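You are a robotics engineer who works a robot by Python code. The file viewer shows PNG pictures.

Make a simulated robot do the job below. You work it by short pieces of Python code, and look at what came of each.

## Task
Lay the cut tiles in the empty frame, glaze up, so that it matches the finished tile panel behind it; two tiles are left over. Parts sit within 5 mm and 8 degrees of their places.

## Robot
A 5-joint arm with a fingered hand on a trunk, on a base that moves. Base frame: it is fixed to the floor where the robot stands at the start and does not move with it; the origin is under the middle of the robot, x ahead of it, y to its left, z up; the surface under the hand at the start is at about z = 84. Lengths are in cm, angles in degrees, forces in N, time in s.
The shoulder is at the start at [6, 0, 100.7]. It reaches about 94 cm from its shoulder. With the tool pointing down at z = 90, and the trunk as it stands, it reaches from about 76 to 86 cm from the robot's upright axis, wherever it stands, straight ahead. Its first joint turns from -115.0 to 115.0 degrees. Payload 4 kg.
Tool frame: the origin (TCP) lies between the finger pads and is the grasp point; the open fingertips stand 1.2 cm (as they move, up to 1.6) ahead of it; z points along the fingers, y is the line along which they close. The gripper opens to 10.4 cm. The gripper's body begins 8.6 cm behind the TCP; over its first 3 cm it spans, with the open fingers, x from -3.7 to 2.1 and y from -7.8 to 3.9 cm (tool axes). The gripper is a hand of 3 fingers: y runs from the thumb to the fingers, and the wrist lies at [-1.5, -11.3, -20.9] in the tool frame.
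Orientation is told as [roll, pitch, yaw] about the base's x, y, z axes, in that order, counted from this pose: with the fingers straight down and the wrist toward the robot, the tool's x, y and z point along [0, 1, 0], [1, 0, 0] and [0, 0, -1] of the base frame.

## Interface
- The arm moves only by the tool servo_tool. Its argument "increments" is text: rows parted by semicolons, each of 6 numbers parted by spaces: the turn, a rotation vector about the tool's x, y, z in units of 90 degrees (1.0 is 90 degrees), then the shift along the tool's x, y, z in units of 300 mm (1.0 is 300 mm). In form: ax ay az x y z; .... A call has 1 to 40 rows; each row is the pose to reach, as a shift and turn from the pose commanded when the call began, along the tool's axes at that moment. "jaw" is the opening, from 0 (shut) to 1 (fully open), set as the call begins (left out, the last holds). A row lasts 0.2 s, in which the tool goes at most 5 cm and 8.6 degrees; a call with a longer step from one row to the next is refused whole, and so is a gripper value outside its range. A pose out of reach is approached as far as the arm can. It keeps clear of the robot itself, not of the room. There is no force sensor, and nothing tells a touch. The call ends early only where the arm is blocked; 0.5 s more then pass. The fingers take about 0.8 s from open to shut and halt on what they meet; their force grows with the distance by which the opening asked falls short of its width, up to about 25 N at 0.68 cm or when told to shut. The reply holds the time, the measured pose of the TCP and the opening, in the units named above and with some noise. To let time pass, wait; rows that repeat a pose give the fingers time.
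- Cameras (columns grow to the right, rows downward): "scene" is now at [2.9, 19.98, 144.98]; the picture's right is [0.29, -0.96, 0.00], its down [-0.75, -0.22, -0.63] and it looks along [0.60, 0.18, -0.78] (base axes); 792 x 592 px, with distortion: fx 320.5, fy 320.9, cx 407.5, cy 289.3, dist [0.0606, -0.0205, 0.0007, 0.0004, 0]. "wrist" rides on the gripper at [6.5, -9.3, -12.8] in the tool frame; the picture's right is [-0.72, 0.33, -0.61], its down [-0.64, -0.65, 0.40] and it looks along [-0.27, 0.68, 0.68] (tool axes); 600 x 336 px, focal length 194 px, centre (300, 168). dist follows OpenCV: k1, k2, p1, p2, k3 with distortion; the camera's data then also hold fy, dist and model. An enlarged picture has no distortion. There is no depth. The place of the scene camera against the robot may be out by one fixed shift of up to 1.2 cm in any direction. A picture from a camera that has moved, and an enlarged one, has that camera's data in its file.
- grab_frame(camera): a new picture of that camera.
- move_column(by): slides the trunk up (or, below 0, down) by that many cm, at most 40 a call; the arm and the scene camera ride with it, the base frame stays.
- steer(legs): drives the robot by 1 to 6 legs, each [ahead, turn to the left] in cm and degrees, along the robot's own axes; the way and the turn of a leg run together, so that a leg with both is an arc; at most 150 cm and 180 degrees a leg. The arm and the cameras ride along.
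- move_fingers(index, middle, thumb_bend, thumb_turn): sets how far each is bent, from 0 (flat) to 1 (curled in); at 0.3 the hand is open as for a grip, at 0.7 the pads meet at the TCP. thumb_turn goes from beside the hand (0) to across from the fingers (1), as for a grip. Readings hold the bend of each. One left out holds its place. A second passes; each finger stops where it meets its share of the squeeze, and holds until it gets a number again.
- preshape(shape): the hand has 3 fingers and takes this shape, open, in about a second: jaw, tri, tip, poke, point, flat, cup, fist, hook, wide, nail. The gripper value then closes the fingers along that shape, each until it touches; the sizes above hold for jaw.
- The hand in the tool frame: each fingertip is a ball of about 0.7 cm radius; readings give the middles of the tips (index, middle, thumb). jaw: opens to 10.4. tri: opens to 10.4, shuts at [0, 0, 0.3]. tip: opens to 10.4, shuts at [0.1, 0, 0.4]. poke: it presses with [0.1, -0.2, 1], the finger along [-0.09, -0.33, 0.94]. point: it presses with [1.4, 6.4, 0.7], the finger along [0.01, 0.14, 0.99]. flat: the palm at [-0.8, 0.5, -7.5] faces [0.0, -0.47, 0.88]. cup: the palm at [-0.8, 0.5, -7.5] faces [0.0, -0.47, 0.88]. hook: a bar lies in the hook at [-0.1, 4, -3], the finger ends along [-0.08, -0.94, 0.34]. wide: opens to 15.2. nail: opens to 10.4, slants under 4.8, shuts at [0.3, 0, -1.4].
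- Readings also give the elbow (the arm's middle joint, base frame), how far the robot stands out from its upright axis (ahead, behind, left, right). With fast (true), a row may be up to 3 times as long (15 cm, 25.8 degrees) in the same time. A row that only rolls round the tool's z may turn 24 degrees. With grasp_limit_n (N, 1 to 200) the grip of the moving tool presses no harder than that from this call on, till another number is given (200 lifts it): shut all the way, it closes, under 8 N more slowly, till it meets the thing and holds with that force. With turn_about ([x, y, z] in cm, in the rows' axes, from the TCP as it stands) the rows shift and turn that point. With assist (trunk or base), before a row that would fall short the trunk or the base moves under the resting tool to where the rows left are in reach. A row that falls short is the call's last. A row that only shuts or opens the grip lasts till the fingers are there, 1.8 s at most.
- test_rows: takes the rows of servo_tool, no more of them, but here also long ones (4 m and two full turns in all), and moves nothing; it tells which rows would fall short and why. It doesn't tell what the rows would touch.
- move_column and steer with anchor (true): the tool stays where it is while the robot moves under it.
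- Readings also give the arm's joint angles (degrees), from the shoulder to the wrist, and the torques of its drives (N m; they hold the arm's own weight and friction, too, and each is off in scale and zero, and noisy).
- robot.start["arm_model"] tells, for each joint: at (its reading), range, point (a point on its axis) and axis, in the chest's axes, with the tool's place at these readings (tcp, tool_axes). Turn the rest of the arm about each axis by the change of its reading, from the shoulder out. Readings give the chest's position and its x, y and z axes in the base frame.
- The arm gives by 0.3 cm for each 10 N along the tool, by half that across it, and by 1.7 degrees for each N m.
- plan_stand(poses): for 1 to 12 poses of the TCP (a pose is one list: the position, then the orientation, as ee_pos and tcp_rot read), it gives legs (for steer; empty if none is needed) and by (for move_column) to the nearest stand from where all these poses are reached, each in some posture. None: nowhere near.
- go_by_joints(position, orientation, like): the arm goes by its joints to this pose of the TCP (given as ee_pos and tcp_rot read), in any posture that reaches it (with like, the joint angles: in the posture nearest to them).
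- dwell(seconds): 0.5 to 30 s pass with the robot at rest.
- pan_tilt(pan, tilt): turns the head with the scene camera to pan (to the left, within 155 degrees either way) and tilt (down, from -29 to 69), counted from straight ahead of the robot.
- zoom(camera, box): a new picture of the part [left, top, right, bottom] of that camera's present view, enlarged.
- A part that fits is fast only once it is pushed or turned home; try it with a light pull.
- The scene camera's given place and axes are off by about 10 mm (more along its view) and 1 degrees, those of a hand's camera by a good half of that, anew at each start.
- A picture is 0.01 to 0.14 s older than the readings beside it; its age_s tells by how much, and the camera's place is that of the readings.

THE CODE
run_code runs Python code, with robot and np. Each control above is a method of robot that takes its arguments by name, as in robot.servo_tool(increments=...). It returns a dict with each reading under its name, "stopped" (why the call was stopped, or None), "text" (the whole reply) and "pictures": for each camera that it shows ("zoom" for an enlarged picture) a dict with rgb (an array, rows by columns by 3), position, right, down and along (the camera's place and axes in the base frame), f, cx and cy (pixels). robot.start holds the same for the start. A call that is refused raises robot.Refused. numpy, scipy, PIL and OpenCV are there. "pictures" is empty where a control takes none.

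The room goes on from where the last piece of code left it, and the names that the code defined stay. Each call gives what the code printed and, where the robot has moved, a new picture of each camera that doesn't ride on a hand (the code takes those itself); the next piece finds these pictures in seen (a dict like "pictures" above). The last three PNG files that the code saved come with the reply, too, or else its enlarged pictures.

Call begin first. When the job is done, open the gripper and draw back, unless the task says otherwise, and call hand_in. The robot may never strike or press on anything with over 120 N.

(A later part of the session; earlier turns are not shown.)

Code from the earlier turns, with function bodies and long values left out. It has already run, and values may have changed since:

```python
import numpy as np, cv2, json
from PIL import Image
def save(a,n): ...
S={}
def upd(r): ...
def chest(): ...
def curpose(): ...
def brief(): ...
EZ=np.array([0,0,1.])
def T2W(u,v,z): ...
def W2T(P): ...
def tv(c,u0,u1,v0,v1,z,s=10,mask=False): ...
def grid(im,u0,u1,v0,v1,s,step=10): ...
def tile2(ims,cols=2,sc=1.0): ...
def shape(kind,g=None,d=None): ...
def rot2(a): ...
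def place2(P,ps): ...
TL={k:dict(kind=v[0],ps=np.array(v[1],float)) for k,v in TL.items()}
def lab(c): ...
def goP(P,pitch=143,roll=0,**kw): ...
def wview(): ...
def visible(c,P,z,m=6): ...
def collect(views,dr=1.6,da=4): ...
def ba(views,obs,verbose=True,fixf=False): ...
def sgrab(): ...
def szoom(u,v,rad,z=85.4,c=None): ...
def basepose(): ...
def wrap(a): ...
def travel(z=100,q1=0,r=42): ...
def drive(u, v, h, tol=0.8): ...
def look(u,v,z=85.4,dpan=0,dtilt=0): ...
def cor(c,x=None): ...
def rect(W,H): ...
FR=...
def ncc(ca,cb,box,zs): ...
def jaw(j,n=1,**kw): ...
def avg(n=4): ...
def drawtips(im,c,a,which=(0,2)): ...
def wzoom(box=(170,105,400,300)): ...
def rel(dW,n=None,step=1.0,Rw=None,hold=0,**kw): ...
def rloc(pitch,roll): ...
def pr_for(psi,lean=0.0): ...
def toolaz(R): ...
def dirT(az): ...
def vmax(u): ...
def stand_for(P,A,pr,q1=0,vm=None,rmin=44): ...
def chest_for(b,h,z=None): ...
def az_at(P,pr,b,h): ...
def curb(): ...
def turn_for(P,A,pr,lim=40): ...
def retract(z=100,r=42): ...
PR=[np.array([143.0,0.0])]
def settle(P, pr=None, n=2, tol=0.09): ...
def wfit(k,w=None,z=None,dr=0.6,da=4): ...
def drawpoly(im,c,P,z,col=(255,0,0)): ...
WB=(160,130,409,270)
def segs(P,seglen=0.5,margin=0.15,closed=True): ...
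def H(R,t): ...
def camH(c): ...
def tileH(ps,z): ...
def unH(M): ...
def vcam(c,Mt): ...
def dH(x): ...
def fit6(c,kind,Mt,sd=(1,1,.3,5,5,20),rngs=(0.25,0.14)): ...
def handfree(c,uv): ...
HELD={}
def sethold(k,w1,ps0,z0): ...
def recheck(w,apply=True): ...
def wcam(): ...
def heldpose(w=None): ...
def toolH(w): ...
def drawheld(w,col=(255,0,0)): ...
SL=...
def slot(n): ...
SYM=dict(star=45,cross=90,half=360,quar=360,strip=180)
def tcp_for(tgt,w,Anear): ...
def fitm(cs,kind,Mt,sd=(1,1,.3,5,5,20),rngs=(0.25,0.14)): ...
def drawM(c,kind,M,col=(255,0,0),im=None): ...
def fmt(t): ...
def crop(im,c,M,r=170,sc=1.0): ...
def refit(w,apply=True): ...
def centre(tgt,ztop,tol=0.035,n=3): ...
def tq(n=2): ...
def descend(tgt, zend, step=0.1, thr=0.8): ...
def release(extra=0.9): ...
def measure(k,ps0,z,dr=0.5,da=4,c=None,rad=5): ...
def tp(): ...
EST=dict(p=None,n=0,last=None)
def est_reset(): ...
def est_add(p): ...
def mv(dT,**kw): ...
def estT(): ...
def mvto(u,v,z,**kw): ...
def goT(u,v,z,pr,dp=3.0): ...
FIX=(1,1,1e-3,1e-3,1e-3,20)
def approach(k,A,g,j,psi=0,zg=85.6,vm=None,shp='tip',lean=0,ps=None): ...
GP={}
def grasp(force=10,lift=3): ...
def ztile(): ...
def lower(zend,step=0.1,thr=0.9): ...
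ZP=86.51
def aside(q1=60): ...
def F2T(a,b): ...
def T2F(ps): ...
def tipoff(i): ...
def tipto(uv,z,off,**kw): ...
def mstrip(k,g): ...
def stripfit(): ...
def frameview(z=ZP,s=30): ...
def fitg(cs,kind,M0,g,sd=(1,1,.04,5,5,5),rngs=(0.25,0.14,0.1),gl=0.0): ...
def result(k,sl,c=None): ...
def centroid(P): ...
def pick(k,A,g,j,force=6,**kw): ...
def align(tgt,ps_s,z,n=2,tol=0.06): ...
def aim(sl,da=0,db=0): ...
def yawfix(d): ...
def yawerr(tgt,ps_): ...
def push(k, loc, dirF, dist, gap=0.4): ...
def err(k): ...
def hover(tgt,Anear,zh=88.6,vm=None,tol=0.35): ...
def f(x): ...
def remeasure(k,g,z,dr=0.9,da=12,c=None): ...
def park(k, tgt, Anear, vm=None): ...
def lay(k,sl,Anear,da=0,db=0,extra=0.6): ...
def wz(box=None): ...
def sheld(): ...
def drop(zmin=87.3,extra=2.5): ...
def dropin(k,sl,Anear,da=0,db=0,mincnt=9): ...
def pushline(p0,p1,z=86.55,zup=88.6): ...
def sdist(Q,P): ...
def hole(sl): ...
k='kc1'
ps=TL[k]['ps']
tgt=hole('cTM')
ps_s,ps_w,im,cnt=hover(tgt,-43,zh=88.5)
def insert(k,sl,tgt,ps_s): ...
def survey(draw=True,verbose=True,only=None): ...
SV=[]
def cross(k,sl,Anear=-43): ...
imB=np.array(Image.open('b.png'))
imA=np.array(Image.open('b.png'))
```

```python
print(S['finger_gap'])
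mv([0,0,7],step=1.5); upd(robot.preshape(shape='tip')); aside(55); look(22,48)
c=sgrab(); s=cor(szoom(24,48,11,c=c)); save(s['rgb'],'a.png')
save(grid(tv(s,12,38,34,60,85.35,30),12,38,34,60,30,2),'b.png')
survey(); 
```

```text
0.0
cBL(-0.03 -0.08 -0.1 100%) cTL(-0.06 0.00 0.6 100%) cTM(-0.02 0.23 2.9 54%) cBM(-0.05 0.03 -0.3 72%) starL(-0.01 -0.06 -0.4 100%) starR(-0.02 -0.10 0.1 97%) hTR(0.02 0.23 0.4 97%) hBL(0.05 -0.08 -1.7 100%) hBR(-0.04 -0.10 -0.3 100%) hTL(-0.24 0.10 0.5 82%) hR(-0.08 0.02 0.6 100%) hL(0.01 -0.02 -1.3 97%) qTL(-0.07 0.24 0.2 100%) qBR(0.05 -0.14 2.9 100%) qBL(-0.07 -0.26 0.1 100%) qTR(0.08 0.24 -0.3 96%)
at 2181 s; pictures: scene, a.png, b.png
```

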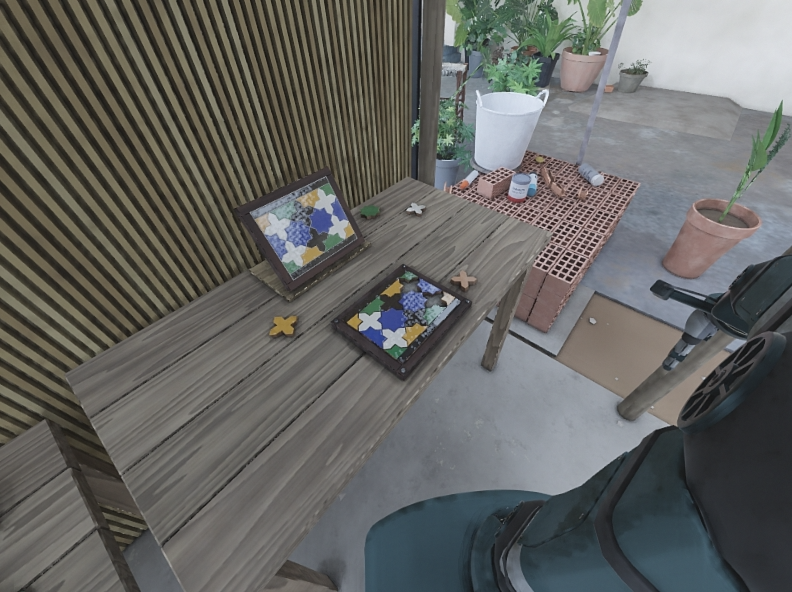

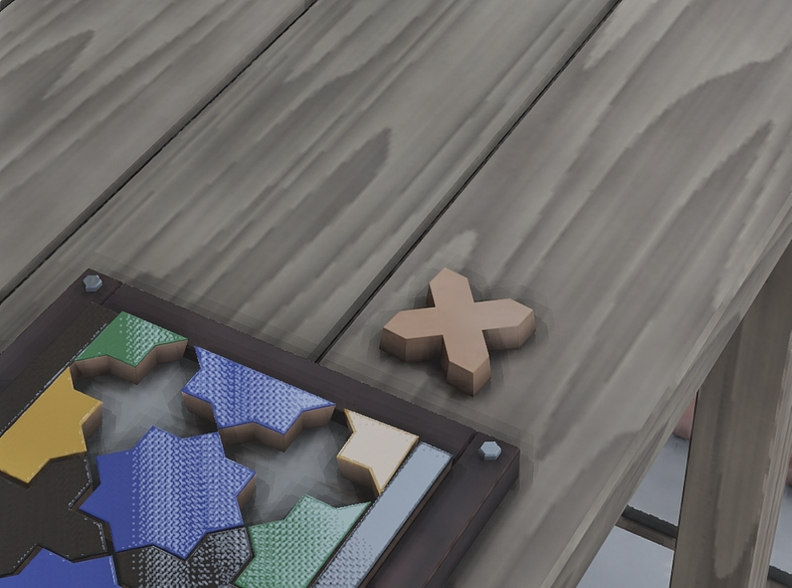

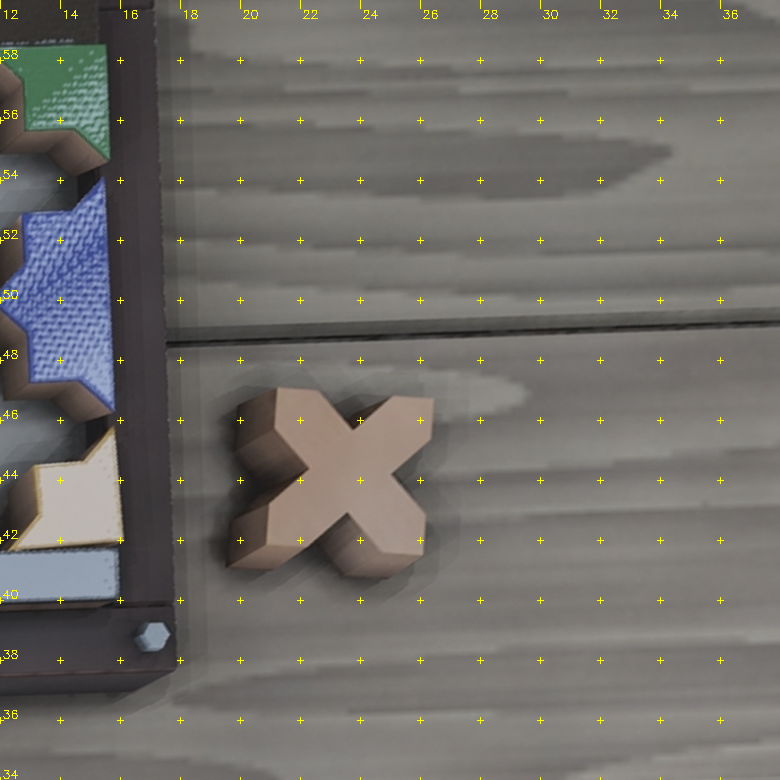

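```python
_shape=shape
def shape(kind,g=None,d=None):
    if kind=='crossb': return _shape('cross',g,0.22)
    return _shape(kind,g,d)
SYM['crossb']=90
k='wc3'; TL[k]['kind']='crossb'
im0=remeasure(k,[23.7,44.3,41],85.35,dr=0.5,da=6); ps=TL[k]['ps']
im=approach(k,ps[2]-45,(0,0),0.52,zg=85.42); im2=grasp(force=5,lift=1.2); HELD['g']=(0,0)
mv([0,0,-0.7]); d=9*dirT(ps[2]-45); mv(np.r_[d,0],step=0.8)
lower(85.25,step=0.15); release(1.2); mv([0,0,3],step=0.8); mv([0,0,6],step=2); aside(45); look(24,53)
im3=remeasure(k,ps+np.r_[d,0],85.35)
save(np.hstack([im0,im2[:,600:],im3]),'a.png')
```

```text
wc3 at [23.68 44.28 41.06] frame [20.63 -5.49 39.07] edges 1.0 0.013 tilt [-0.1 -0.4]
stand [21.3 -6.3] -4.1 az err -0.55
wrist sees [-0.07  0.05 -0.16] [30] tool az -0.66
closed gap 3.17 z 85.43 moved [-0.15 -0.15 -0.82] [23] tips [-0.02, 2.23, 0.42] [0.0, -2.57, 0.34]
refit [-0.05 -0.03  0.06] [24] free [-0.02 -0.01  0.04 -0.91 -0.4  -0.31] [23]
gap 2.69
lower [(85.7, 0.0, -0.1, 0.04), (85.55, 0.2, -0.1, 0.02), (85.4, -0.1, 0.0, 0.05), (85.25, 1.9, 1.1, 0.26)] True
wc3 at [24.32 53.11 40.43] frame [21.58  3.32 38.44] edges 1.0 0.014 tilt [ 0.1 -0.4]
at 2231 s; pictures: scene, a.png
```

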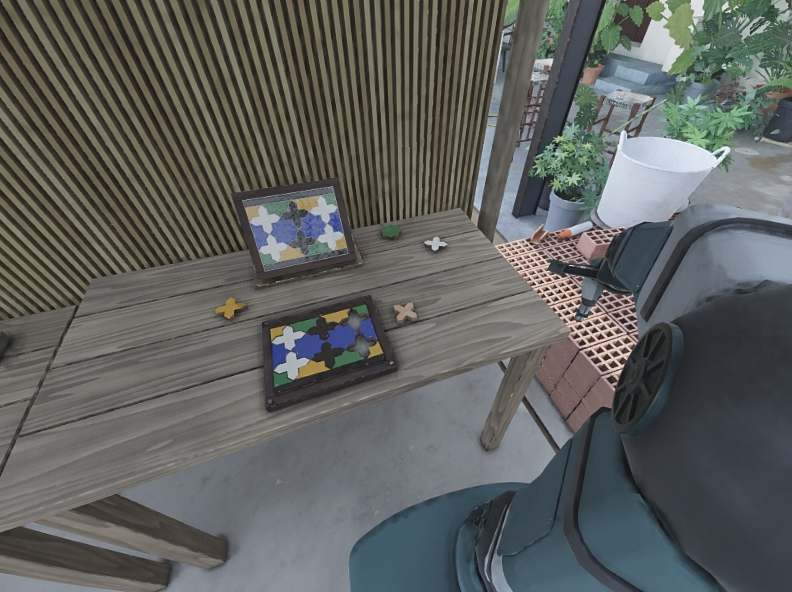

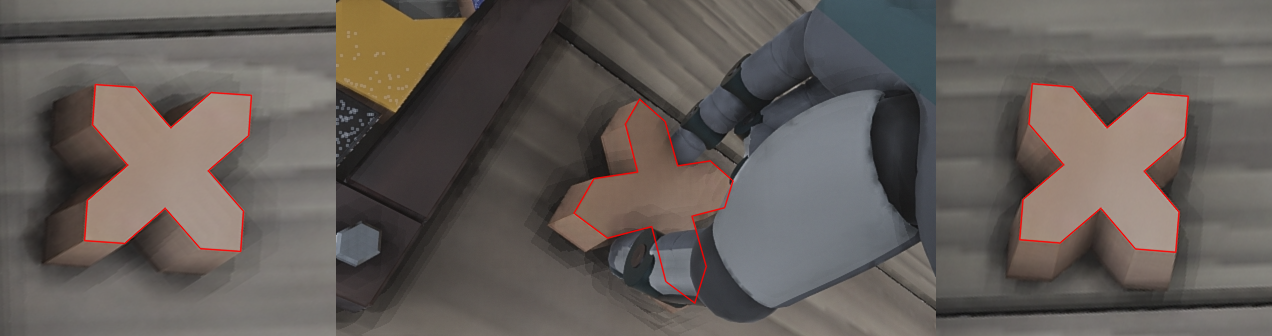

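```python
k='wc3'; ps=TL[k]['ps']
im=approach(k,ps[2]-90,(0,2.25),0.37,zg=85.38)
P=GP['P']; zt=GP['zt']; mvto(*P,zt+2.2); t0=tq(1)
for dz in (1.3,0.7,0.3,0):
    mvto(*P,zt+dz,step=0.5); d=tq(1)-t0
    if d[1]>2.2 and d[2]>0.8: mv([0,0,3]); raise Exception('touch %s %s'%(dz,d))
jaw(0.0,n=4,grasp_limit_n=6); print(S['finger_gap'],S['fingertips'])
w1=wz(); M,x,cnt=fitm([w1],'crossb',tileH(ps,85.35),sd=FIX,rngs=(0.4,0.25,0.14)); ps1=unH(M)[0]; print(ps1,cnt)
E0=estT().copy(); loc=rot2(-ps1[2])@(E0[:2]-ps1[:2]); print('pinch in tile',loc)
SP=loc[1]; HB=E0[2]-0.38-83.95; SUP=place2(np.array([0,-3.92]),ps1); e0=-(E0[:2]-SUP)/np.linalg.norm(E0[:2]-SUP)
def arc(phi):
    p=np.radians(phi)
    if phi<=99.8: v=np.array([-(SP+3.92),HB]); o=0
    else: v=np.array([-(SP+3.68),HB-1.4]); o=1.42
    x=o+v[0]*np.cos(p)+v[1]*np.sin(p); z=-v[0]*np.sin(p)+v[1]*np.cos(p)
    e=rot2(-9*(x+SP+3.92)/12.5)@e0
    return np.r_[SUP+e*x,83.95+0.38+z-0.1*np.sin(p)]
print(arc(0),E0,arc(99),arc(101),arc(165))
look(*ps[:2]); ims=[drawM(w1,'crossb',M)]
for phi in range(5,51,5): mvto(*arc(phi),hold=0,step=0.6)
w=cor(wzoom(WB)); s=cor(szoom(*SUP,7,z=87)); print(S['finger_gap'],S['joint torques'])
save(tile2([ims[0],w['rgb'],s['rgb'][130:466,100:700]],3),'a.png')
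```

```text
stand [-40.4  -1. ] -48.9 az err -0.07
wrist sees [-0.02  0.05 -0.3 ] [21] tool az -0.43
1.57 [[-0.03, 1.36, 0.44], [-0.79, -0.26, -5.45], [0.0, -1.76, 0.19]]
[24.22  53.063 41.193] [14]
pinch in tile [0.138 2.223]
[22.861 54.826 85.382] [22.86  54.827 85.382] [27.921 48.456 90.134] [28.031 48.283 90.093] [30.362 44.049 86.168]
1.53 [0.06, -33.06, -0.25, -10.67, 0.0, -0.54, 0.13]
at 2269 s; pictures: scene, a.png
```

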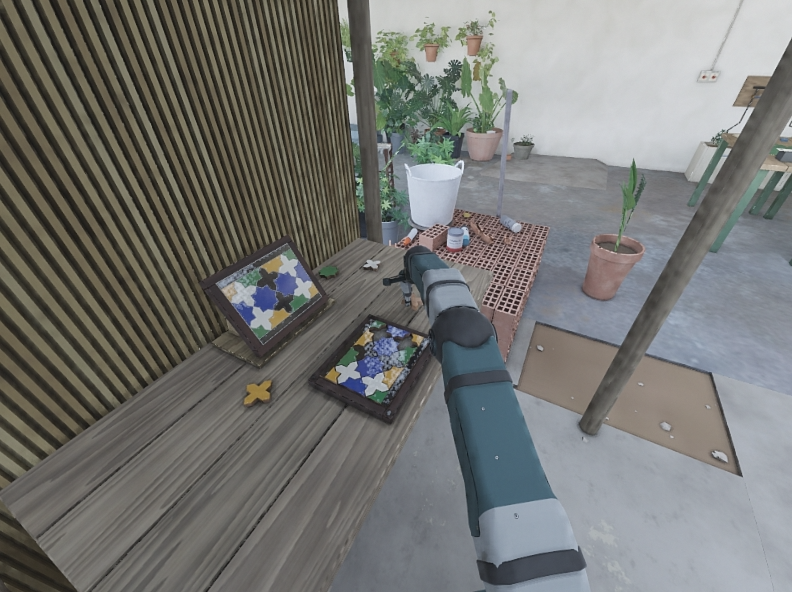

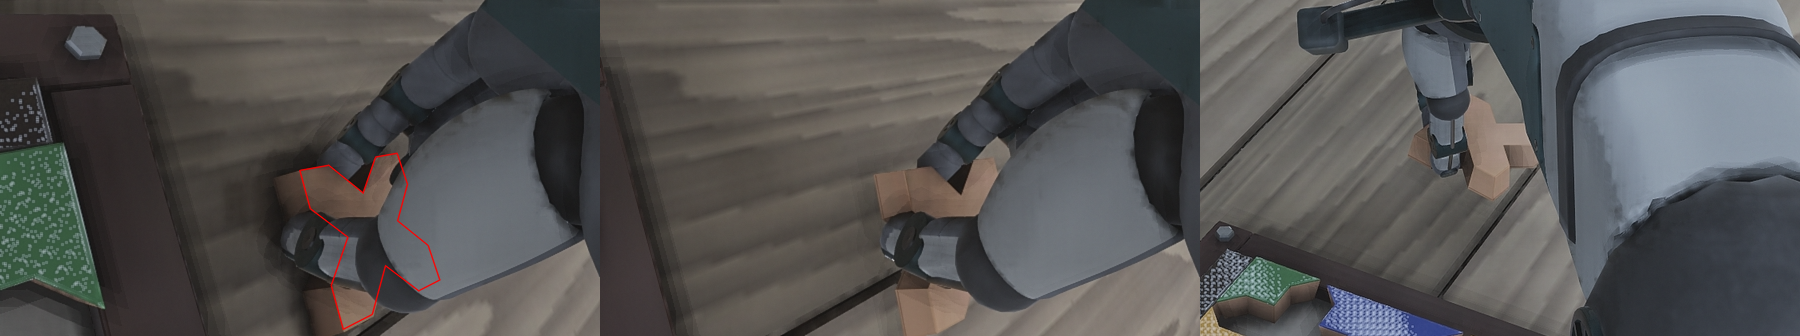

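```python
ims=[]
for F in (3,2):
    jaw(0.0,n=5,grasp_limit_n=F); print(F,S['finger_gap'],S['fingertips'])
    w=cor(wzoom(WB)); s=cor(szoom(*SUP,7,z=87)); ims+=[w['rgb'][:,150:550],s['rgb'][150:486,200:600]]
    if S['finger_gap']<1: break
save(tile2(ims,4),'a.png')
```

```text
3 1.38 [[-0.03, 1.36, 0.44], [-0.84, -0.24, -5.44], [0.19, -1.74, 0.26]]
2 1.41 [[-0.01, 1.38, 0.39], [-0.93, -0.37, -5.23], [0.19, -1.74, 0.26]]
at 2271 s; pictures: scene, a.png
```

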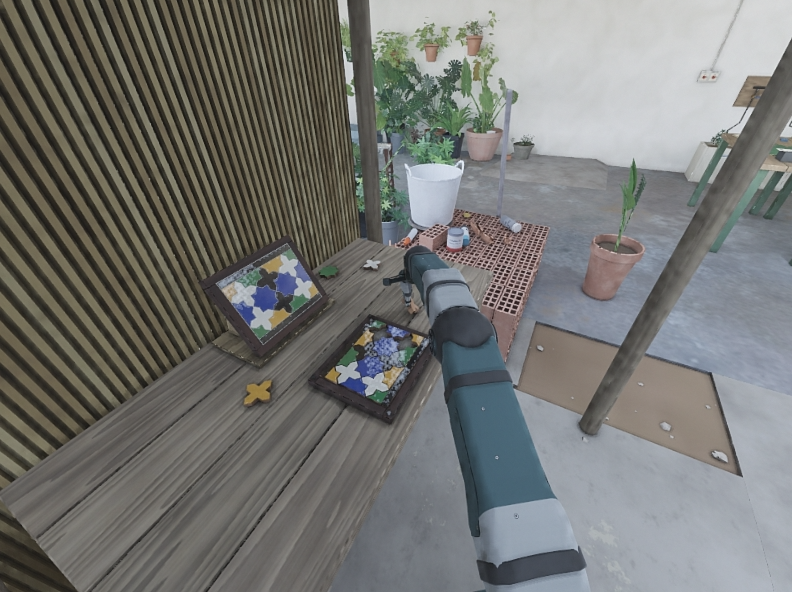

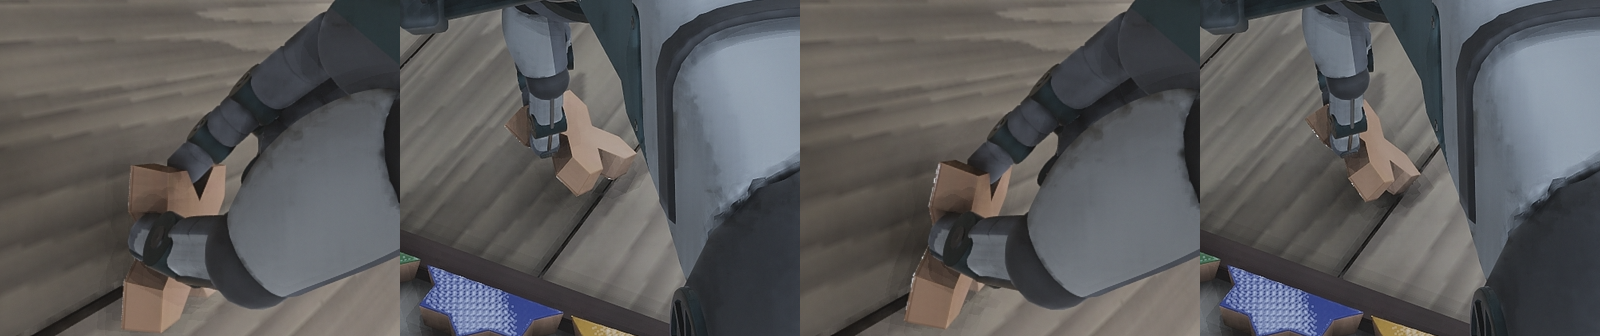

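```python
mv(np.r_[e0*1.5,91.0-estT()[2]],step=0.4); print(S['finger_gap'])
for i in range(3): yawfix(-10)
print(S['finger_gap'],S['fingertips']); brief()
w=wz((140,120,460,300)); s=cor(szoom(*estT()[:2],6,z=88))
def pivM(phi,hb=HB,sp=SP):
    # glaze-face frame of the cross pivoted by phi about the pinch axis
    p,R=curpose(); tp=np.array(S['fingertips']); c=EST['p']+R@((tp[0]+tp[2])/2*[1,1,0]+[0,0,0.36]); y=R[:,1]*[1,1,0]; y/=np.linalg.norm(y)
    e=np.cross(y,[0,0,1]); a=np.radians(phi); X=e*np.cos(a)-EZ*np.sin(a); N=-(e*np.sin(a)+EZ*np.cos(a))
    return H(np.array([X,np.cross(N,X),N]).T,c+X*sp+N*hb)
def fitpiv(cs,phis):
    best=None
    for phi in phis:
        try: M,x,cnt=fitm(cs,'cross',pivM(phi),sd=(.3,.3,.3,4,4,4),rngs=(0.3,0.2,0.12))
        except ValueError: continue
        if best is None or sum(cnt)>sum(best[1]): best=(M,cnt)
    M,cnt=best; print('angle from face down',np.degrees(np.arccos(-M[2,2])).round(1),cnt,'centre',W2T(M[:3,3]).round(2)); return M
ims=[drawM(c,'cross',pivM(85)) for c in (w,s)]
save(tile2([ims[0],ims[1][130:466,100:700]]),'a.png')
```

```text
1.41
1.41 [[-0.01, 1.38, 0.39], [-0.93, -0.37, -5.23], [-0.01, -1.82, 0.34]]
t 2276.6 ee [56.82, 9.26, 90.97] [25.8, -0.1, -48.3] gap 1.41 q [ 5.5 55.5 61.5 18.9 38.6] base [-24.68, 32.02, -12.8] chz 105.75 stop None
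at 2277 s; pictures: scene, a.png
```

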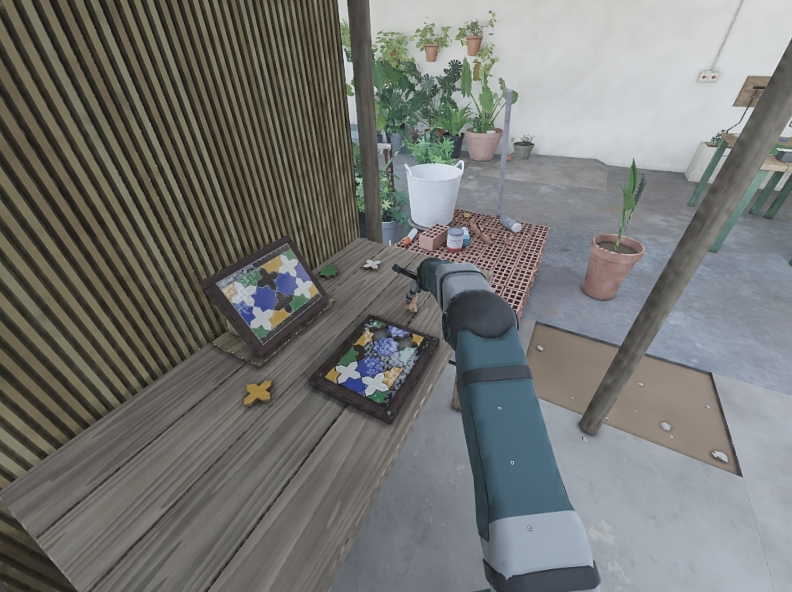

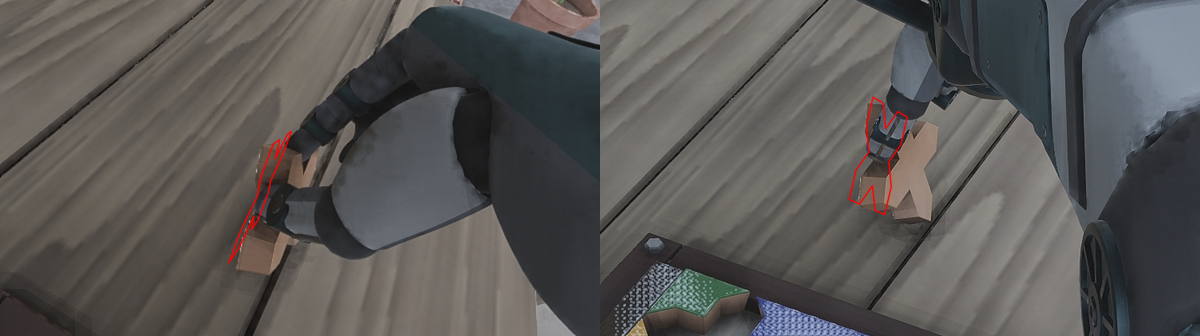

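```python
FLIP=H(np.diag([1,-1,-1.]),[0,0,-1.4])
def fitpiv(s,phis):
    best=None
    for phi in phis:
        try: M,x,cnt=fitm([s],'crossb',pivM(phi)@FLIP,sd=(.2,.2,.2,4,4,4),rngs=(0.4,0.25,0.15))
        except ValueError: continue
        if best is None or sum(cnt)>sum(best[1]): best=(M,cnt,x)
    M,cnt,x=best; Mg=M@FLIP; tip=Mg@np.array([3.92,0,0,1]); print('angle',np.degrees(np.arccos(M[2,2])).round(1),cnt,x.round(2),'glaze tip',W2T(tip[:3]).round(2),'tcp',estT().round(2)); return M
M=fitpiv(s,range(50,86,5))
save(crop(drawM(s,'cross',M@FLIP,(0,255,255),drawM(s,'crossb',M)),s,M,130,2.5),'a.png')
```

```text
angle 71.4 [33] [ 0.07 -0.22 -0.15 -0.03  6.37 -1.18] glaze tip [25.43 50.45 84.51] tcp [25.86 51.43 91.  ]
at 2277 s; pictures: a.png
```

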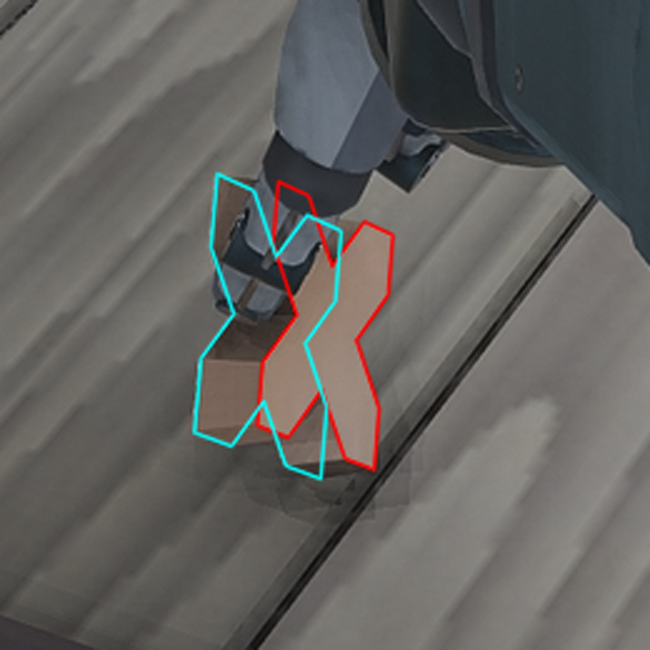

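```python
T0_=np.array([25.43,50.45]); sh=np.array([3.0,5.0])
mv(np.r_[sh,0],step=0.7); SUP=T0_+sh
p,R=curpose(); y=R[:,1]*[1,1,0]; y/=np.linalg.norm(y); e0=W2T(np.cross(y,[0,0,1]))[:2]; boff=W2T(R@np.array([0,0,0.36])); print(e0,boff)
E1=estT().copy(); mv([0,0,-0.6],step=0.2); print(S['finger_gap'])
def arc2(phi):
    p=np.radians(phi)
    if phi<=99.8: v=np.array([-(SP+3.92),HB]); o=0
    else: v=np.array([-(SP+3.68),HB-1.4]); o=1.42
    x=o+v[0]*np.cos(p)+v[1]*np.sin(p); z=-v[0]*np.sin(p)+v[1]*np.cos(p)
    return np.array([x,z])
a0=arc2(70); E2=estT().copy(); print(a0,E2[2]+boff[2]-83.95)
def toarc(phi):
    a=arc2(phi); mvto(*(E2[:2]+e0*(a[0]-a0[0])),83.95-boff[2]+a[1]-0.12,hold=0,step=0.5)
for phi in range(75,126,5): toarc(phi)
print(S['finger_gap']); w=cor(wzoom((140,120,460,300))); s=cor(szoom(*SUP,6,z=87))
save(tile2([drawM(w,'cross',pivM(125)),drawM(s,'cross',pivM(125))[130:466,100:700]]),'a.png')
```

```text
[ 0.125 -0.992] [-0.021  0.155 -0.324]
1.44
[-1.113  6.133] 6.1371566993678215
1.64
at 2288 s; pictures: scene, a.png
```

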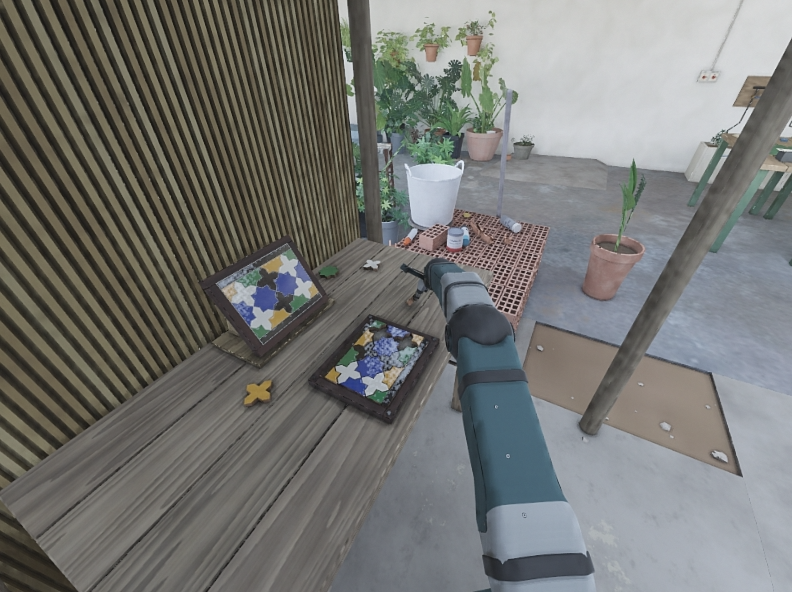

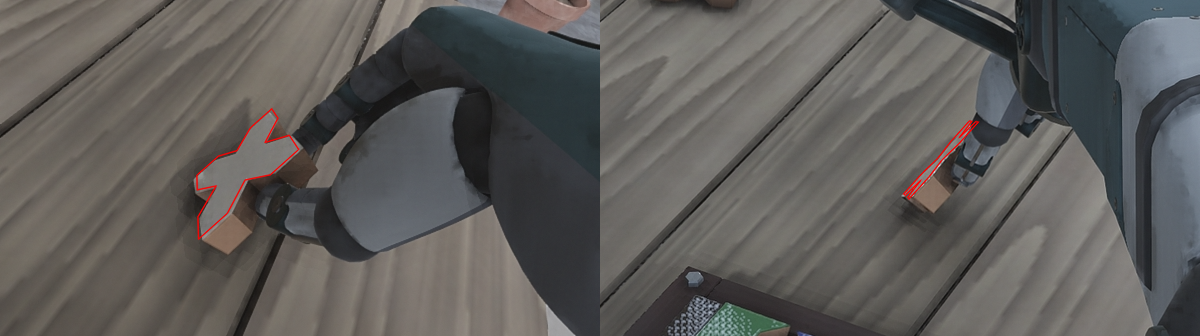

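```python
for phi in list(range(130,166,5))+[168]: toarc(phi)
print(S['finger_gap'],estT()); Mp=pivM(168); w=cor(wzoom((140,120,460,300))); im1=drawM(w,'cross',Mp)
jaw(0.42,n=3); mv([0,0,3],step=0.8); mv([0,0,6],step=2); PR[0]=pr_for(0); aside(45)
k='wc3'; TL[k]['kind']='cross'; g=unH(Mp)[0]; look(*g[:2])
im=remeasure(k,g,85.35); save(np.hstack([im1,im]),'a.png')
```

```text
1.64 [29.902 48.266 85.723]
wc3 at [29.49 50.4  96.96] frame [26.66  0.43 94.96] edges 1.0 0.003 tilt [ 0. -0.]
at 2306 s; pictures: scene, a.png
```

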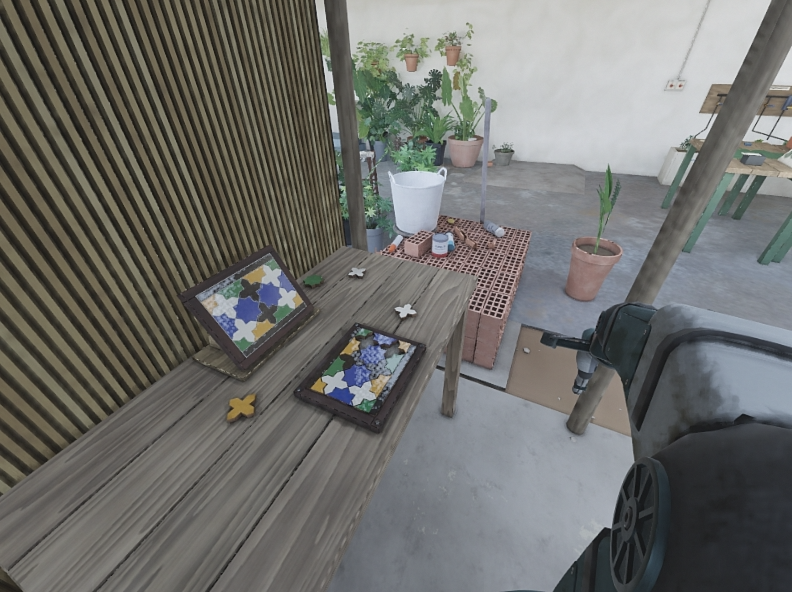

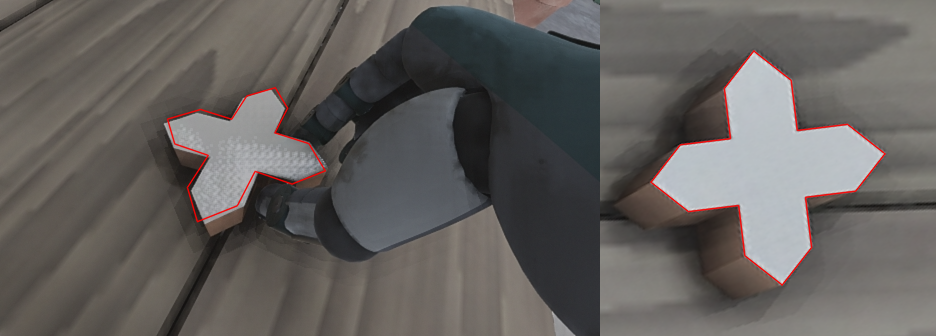

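```python
def retract(z=100,r=42):
    held=S['finger_gap']<5.8 and HELD.get('on',False)
    if held: z=93
    p,R=curpose(); pr=PR[0]
    if p[2]<z-5: rel([0,0,z-4-p[2]],step=1.5 if held else 2.5)
    cp,cR=chest(); tgt=cp*[1,1,0]+cR@np.array([6+r,0,0])+[0,0,z]
    if np.linalg.norm(tgt-curpose()[0])>3: goP(tgt,*pr,dp=1.2 if held else 3.5)
    if held: print('carrying, gap',S['finger_gap'])
def goT(u,v,z,pr,dp=3.0):
    P=T2W(u,v,z); goP(P,*pr,dp=1.2 if HELD.get('on') else dp); settle(P,pr,n=1,tol=0.3); est_reset()
def insert(k,sl,tgt,ps_s):
    ye=yawerr(tgt,ps_s)
    if abs(ye)>0.7: print('yaw fix',round(ye,1)); yawfix(ye); ps_s,_,im,_=sheld()
    ps_s,im=align(tgt,ps_s,88.15)
    hit=lower(87.4,step=0.08,thr=0.5)
    if hit and ztile()>87.8:
        save(np.hstack([im,cor(wzoom(WB))['rgb']]),'b.png'); mv([0,0,0.5]); raise Exception('early touch')
    if hit: mv([0,0,0.17])
    w0=cor(wzoom(WB)); release(1.3); HELD['on']=False; w1=cor(wzoom(WB))
    mv([0,0,3],step=0.8); mv([0,0,6],step=2); aside(45); look(*FR[:2])
    return np.hstack([w0['rgb'][:,150:486],w1['rgb'][:,150:486],result(k,sl)])
def cross(k,sl,Anear=-43):
    ps=TL[k]['ps']; A=(ps[2]-45+45)%90-45
    tgt=hole(sl)
    im=pick(k,A,(0,0),0.52,force=5,zg=85.6); save(im,'a.png'); HELD['on']=True
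    ps_s,ps_w,im,cnt=hover(tgt,Anear,zh=88.5)
    if cnt<18: save(im,'b.png'); raise Exception('tile shifted?')
    im=insert(k,sl,tgt,ps_s); TL[k]['ps']=tgt.copy(); save(im,'b.png')
cross('wc3','cBR'); survey();
```

```text
cBR 4 [-0.   -0.09  0.5 ] clearance 0.08
stand [-7.2  0.3] -37.5 az err 0.39
wrist sees [-0.04 -0.06 -0.06] [37] tool az 0.24
closed gap 3.33 z 85.6 moved [-0.1   0.18 -0.06] [30] tips [0.03, 2.23, 0.38] [0.07, -2.67, 0.38]
refit [-0.02  0.   -0.01] [28] free [ 0.02 -0.06 -0.07  0.05 -0.01 -0.  ] [26]
gap 2.94
to [11.15 45.35] -42.3 tilt [0.2 0.2] [27]
carrying, gap 2.93
stand [-29.3  -0.6] -47.2 az err -0.01
held z 88.53: wrist [11.11 45.3  92.65] 88.64 [0.2 0.2] [27] scene [11.23 45.34 92.63] [34]
held z 88.15: wrist [10.95 45.18 92.52] 88.26 [0.  0.3] [29] scene [11.07 45.25 92.7 ] [35]
lower [(88.07, -0.3, 0.2, -0.01), (87.98, -0.1, 0.0, 0.0), (87.91, -0.3, 0.2, -0.01), (87.84, -0.1, 0.2, 0.03), (87.77, -0.2, -0.1, 0.0), (87.69, -0.1, 0.1, 0.02), (87.62, 0.8, 0.6, 0.07), (87.54, 2.4, 2.1, 0.35)] True
wc3 error [-0.13 -0.29] -0.5 edges 1.0 0.013 tilt [-0.4  0.4]
cBL(-0.03 -0.09 -0.2 100%) cTL(-0.05 -0.01 0.6 100%) cBR(-0.13 -0.30 -0.4 100%) cTM(-0.05 0.22 2.4 47%) cBM(-0.04 0.03 0.1 62%) starL(-0.01 -0.07 -0.4 100%) starR(-0.02 -0.11 0.0 100%) hTR(0.02 0.21 0.4 100%) hBL(0.05 -0.09 -1.7 100%) hBR(-0.05 -0.17 -0.1 97%) hTL(-0.24 0.09 0.5 82%) hR(-0.07 0.03 0.7 100%) hL(0.01 -0.03 -1.3 100%) qTL(-0.07 0.23 0.1 100%) qBR(0.06 -0.19 2.6 88%) qBL(-0.07 -0.27 0.0 100%) qTR(0.09 0.23 -0.1 100%)
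at 2383 s; pictures: scene, a.png, b.png
```

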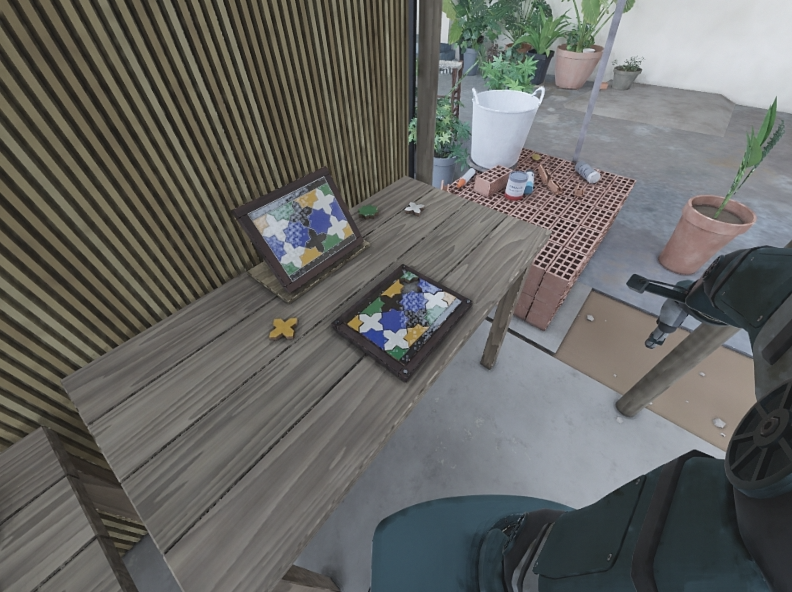

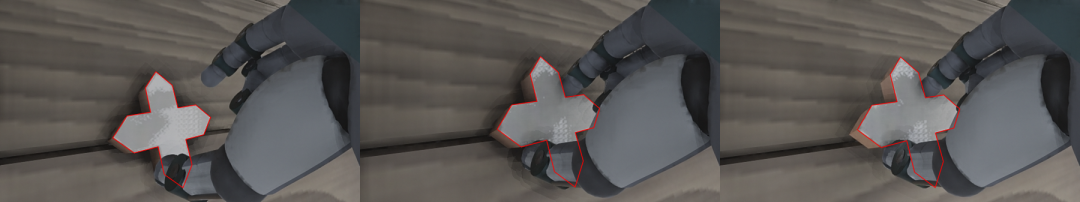

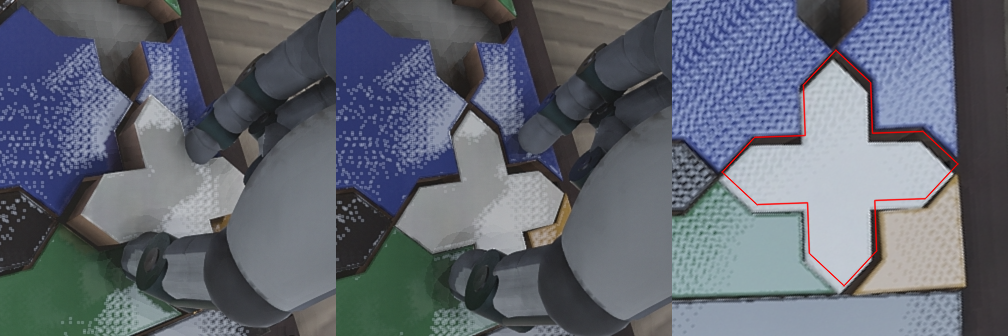

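```python
TL['wc3']['ps']=slot('cBR')+np.r_[rot2(FR[2])@[-0.13,-0.3],-0.4]
k='wc4'; ps=TL[k]['ps']; print(stand_for(ps,ps[2]-45,pr_for(23)))
im=pick(k,ps[2]-45,(0,0),0.52,force=5,zg=85.5,psi=23); save(im,'a.png')
# no base move needed: swing and draw in just above the table, then look
mvto(42,66,estT()[2],step=0.8); mvto(46,56,estT()[2],step=0.8); print(S['finger_gap'],toolaz(curpose()[1]))
look(46,56); ps_s,ps_w,im,cnt=sheld(); save(im,'b.png')
```

```text
(array([35.472,  1.39 ]), np.float64(-5.213808751845942), 71.5)
stand [35.8  0.8] -5.2 az err 0.35
wrist sees [ 0.27  0.17 -0.19] [28] tool az 0.61
closed gap 3.1 z 85.48 moved [-0.16 -0.17 -0.19] [23] tips [-0.02, 2.11, 0.34] [0.03, -2.65, 0.34]
refit [-0.09 -0.01 -0.93] [22] free [-0.05  0.01  0.08  0.71 -1.35  0.79] [27]
gap 3.07
3.24 12.400000000000006
held z 88.35: wrist [46.14 55.83 56.76] 88.42 [-2.1  0.2] [28] scene [46.07 55.92 56.95] [25]
at 2423 s; pictures: scene, a.png, b.png
```

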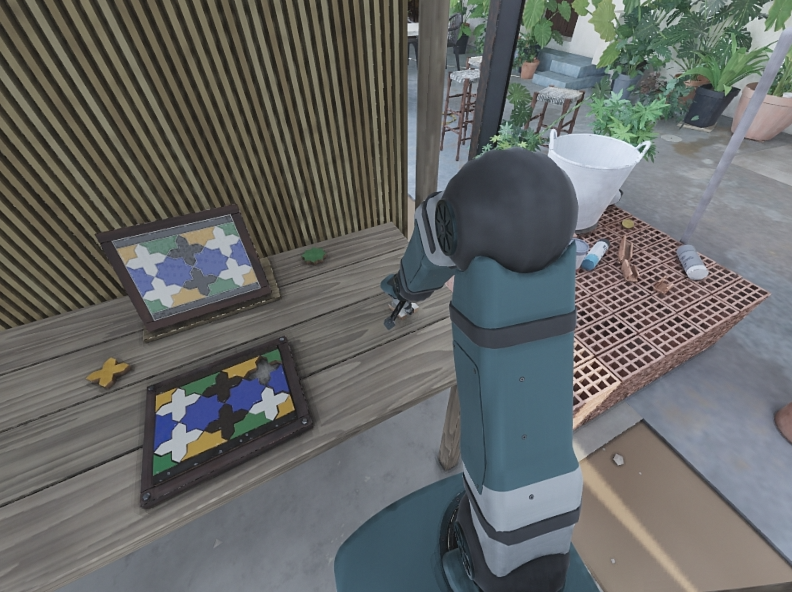

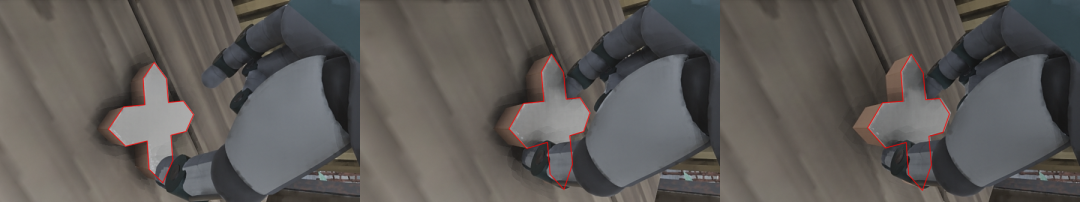

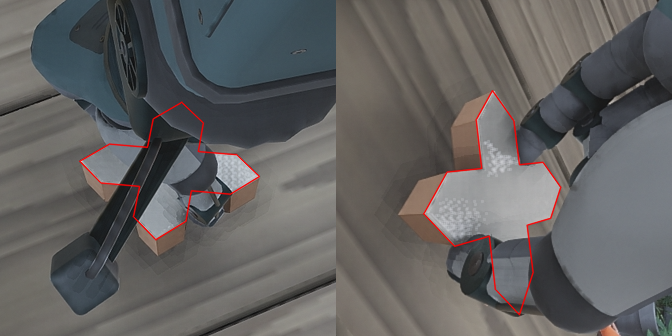

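```python
mvto(25.5,47,estT()[2],step=0.8); print(S['finger_gap'],toolaz(curpose()[1]))
look(25.5,47); ps_s,ps_w,im,cnt=sheld()
mv([0,0,85.8-ztile()],step=0.4); lower(85.2,step=0.13)
release(1.2); mv([0,0,3],step=0.8); mv([0,0,6],step=2); PR[0]=pr_for(0); aside(45); look(25,47)
im=remeasure('wc4',ps_s,85.35); save(im,'c.png'); ps=TL['wc4']['ps']
tgt=hole('cTR'); A=ps[2]-135; print(A)
im=pick('wc4',A,(0,0),0.52,force=5,zg=85.6); save(im,'a.png'); HELD['on']=True
ps_s,ps_w,im,cnt=hover(tgt,-43,zh=88.5)
if cnt<18: save(im,'b.png'); raise Exception('tile shifted?')
im=insert('wc4','cTR',tgt,ps_s); save(im,'b.png')
```

```text
3.24 38.400000000000006
held z 88.37: wrist [25.7  46.92 82.79] 88.45 [-2.1 -0.8] [30] scene [25.55 47.04 83.  ] [21]
lower [(85.68, -0.0, 0.0, -0.01), (85.55, 0.1, -0.1, -0.01), (85.43, -0.2, 0.2, -0.01), (85.3, -0.2, 0.1, 0.01), (85.21, 0.3, 0.4, 0.11)] False
wc4 at [25.56 46.99 82.61] frame [22.62 -2.84 80.61] edges 1.0 0.004 tilt [ 0.  -0.2]
cTR 4 [-0.02  0.13 -0.69] clearance 0.06
-52.39221856558879
stand [-34.3  -0.9] -52.3 az err -0.09
wrist sees [ 0.08 -0.05 -0.11] [37] tool az -0.11
closed gap 3.19 z 85.59 moved [-0.28  0.1   0.23] [30] tips [0.08, 2.11, 0.37] [0.08, -2.57, 0.4]
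refit [ 0.02 -0.   -1.39] [20] free [-0.01  0.03  0.02 -0.99 -1.36  0.16] [29]
gap 3.13
to [10.86 53.54] -42.8 tilt [-1.3 -0.8] [29]
carrying, gap 3.01
stand [-34.3  -0.9] -19.9 az err 0.02
held z 88.49: wrist [10.71 53.5  91.99] 88.47 [ 0.7 -1.6] [28] scene [10.82 53.53 92.32] [35]
yaw fix -0.9
held z 88.52: wrist [10.76 53.47 91.2 ] 88.50 [ 0.8 -1.9] [27] scene [10.84 53.44 91.38] [38]
held z 88.15: wrist [10.67 53.49 91.16] 88.13 [ 1.  -1.9] [27] scene [10.75 53.51 91.42] [40]
lower [(88.07, 0.1, 0.0, -0.01), (87.99, -0.0, 0.1, 0.02), (87.91, 0.0, -0.1, 0.02), (87.84, 0.1, -0.1, -0.01), (87.76, -0.1, 0.0, -0.01), (87.68, 0.0, -0.0, 0.03), (87.6, 0.4, 0.3, 0.04), (87.53, 2.8, 2.4, 0.4)] True
wc4 error [ 0.05 -0.01] -0.9 edges 1.0 0.005 tilt [-0.1 -0. ]
at 2525 s; pictures: scene, c.png, a.png, b.png
```

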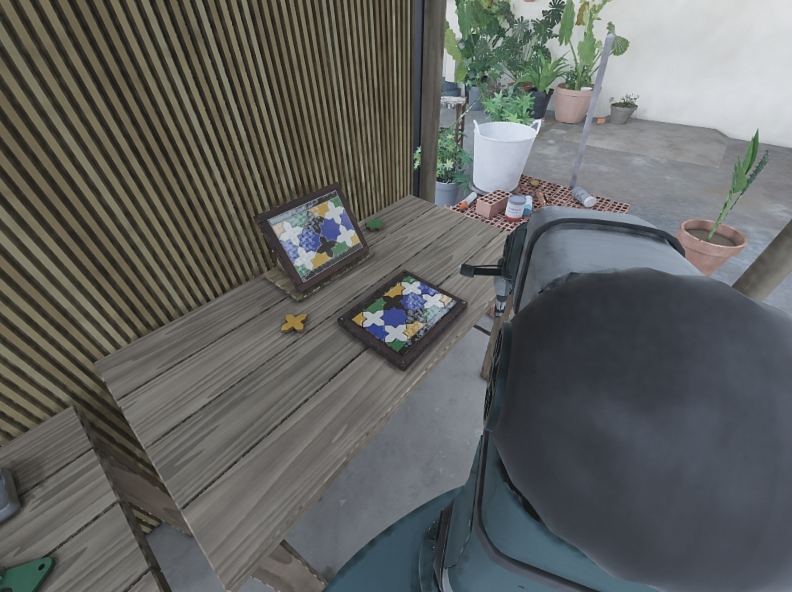

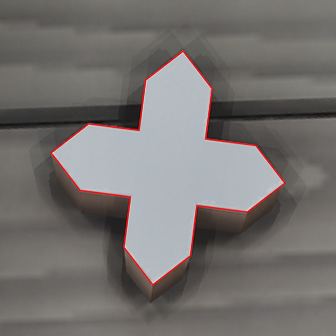

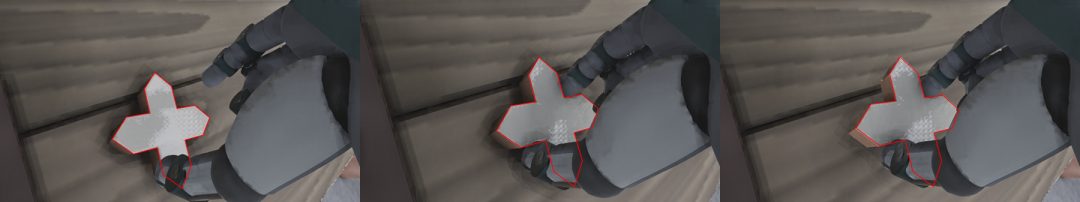

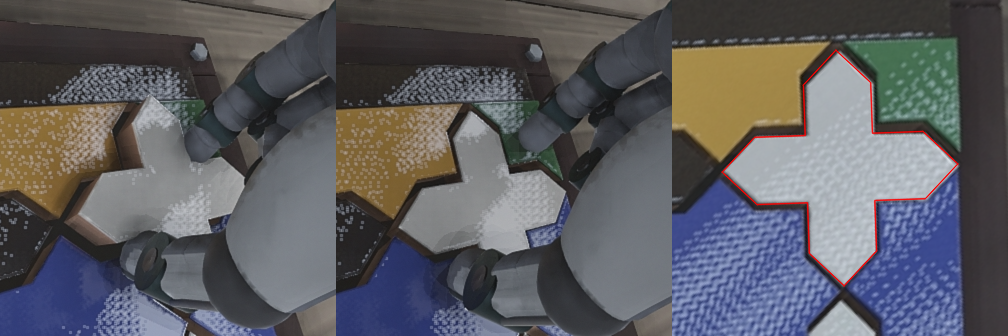

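```python
for k,sl in [('kc1','cTM'),('kc2','cBM'),('gh2','hTL')]: TL[k]['ps']=slot(sl)+np.r_[0,0.1 if sl!='cBM' else 0,0]
survey(verbose=False); SVa=list(SV)
retract(); drive(24,3,5); aside(60)
im=survey(draw=False); SVb=list(SV)
for k,t in TL.items():
    if t.get('slot'):
        j=0 if SL[t['slot']][0]<0 else 1
        M,x,cnt=fitm([SVa[j],SVb[j]],t['kind'],tileH(t['ps'],ZP),sd=(1,1,.5,5,5,5),rngs=(0.12,0.08)); p_,z_,tl=unH(M)
        print(t['slot'],'z %.2f'%((M@np.r_[centroid(shape(t['kind'])),0,1])[2]),tl.round(1),cnt,end=' | ')
print()
s,p_=mstrip('st1',[*F2T(0,9.0),182]); s,p_=mstrip('st2',[*F2T(0,-9.0),182])
s_=30; u0,v1=FR[0]-15,FR[1]+12.5; im2=im.copy()
for sl in SL:
    kind={'s':'strip','h':'half','q':'quar','c':'cross'}[sl[0]] if not sl.startswith('star') else 'star'
    Q=place2(shape(kind),slot(sl)); cv2.polylines(im2,[np.round(np.stack([(Q[:,0]-u0)*s_-.5,(v1-Q[:,1])*s_-.5],1)*16).astype(np.int32)],True,(255,0,0),1,cv2.LINE_AA,4)
save(np.hstack([im,im2]),'a.png')
look(3,65,90); save(szoom(3,66,27,z=90)['rgb'],'b.png')
```

```text
cBL(-0.05 -0.08 -0.2 100%) cTL(-0.07 0.01 0.6 100%) cBR(-0.15 -0.28 -0.5 100%) cTR(0.05 0.00 -1.0 100%) cTM(-0.14 0.17 0.6 77%) cBM(0.03 0.02 -0.7 75%) starL(-0.02 -0.05 -0.4 100%) starR(-0.03 -0.08 -0.0 100%) hTR(0.01 0.25 0.5 100%) hBL(0.04 -0.08 -1.7 100%) hBR(-0.08 -0.15 -0.2 100%) hTL(-0.02 0.13 0.5 100%) hR(-0.04 0.05 -0.2 94%) hL(-0.01 -0.01 -1.2 100%) qTL(-0.09 0.26 0.1 100%) qBR(0.05 -0.18 2.2 96%) qBL(-0.09 -0.25 0.1 100%) qTR(0.09 0.27 -0.0 100%)
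cBL z 86.53 [-0.1  0.2] [48, 48] | cTL z 86.53 [-0.   0.2] [48, 48] | cBR z 86.53 [0.3 0.4] [48, 48] | cTR z 86.52 [0.  0.1] [48, 48] | cTM z 86.53 [ 0.3 -0.2] [27, 37] | cBM z 86.48 [-0.6 -0.7] [32, 35] | starL z 86.52 [-0.   0.1] [48, 48] | starR z 86.52 [0.  0.2] [45, 48] | hTR z 86.52 [0.1 0.4] [39, 39] | hBL z 86.54 [0.2 0.6] [39, 39] | hBR z 86.56 [-0.4  0. ] [39, 39] | hTL z 86.53 [0.1 0.5] [39, 39] | hR z 86.50 [-0.2 -0.2] [35, 38] | hL z 86.53 [0.2 0.1] [37, 39] | qTL z 86.53 [-0.   0.5] [26, 26] | qBR z 86.52 [ 0.5 -0.2] [23, 26] | qBL z 86.53 [0.3 0.5] [26, 26] | qTR z 86.52 [0.3 0.9] [25, 26] | 
st1 [  -0.09    8.94 -179.31] 26 0.013
st2 [  -0.05   -9.09 -180.  ] 40 0.021
at 2548 s; pictures: scene, a.png, b.png
```

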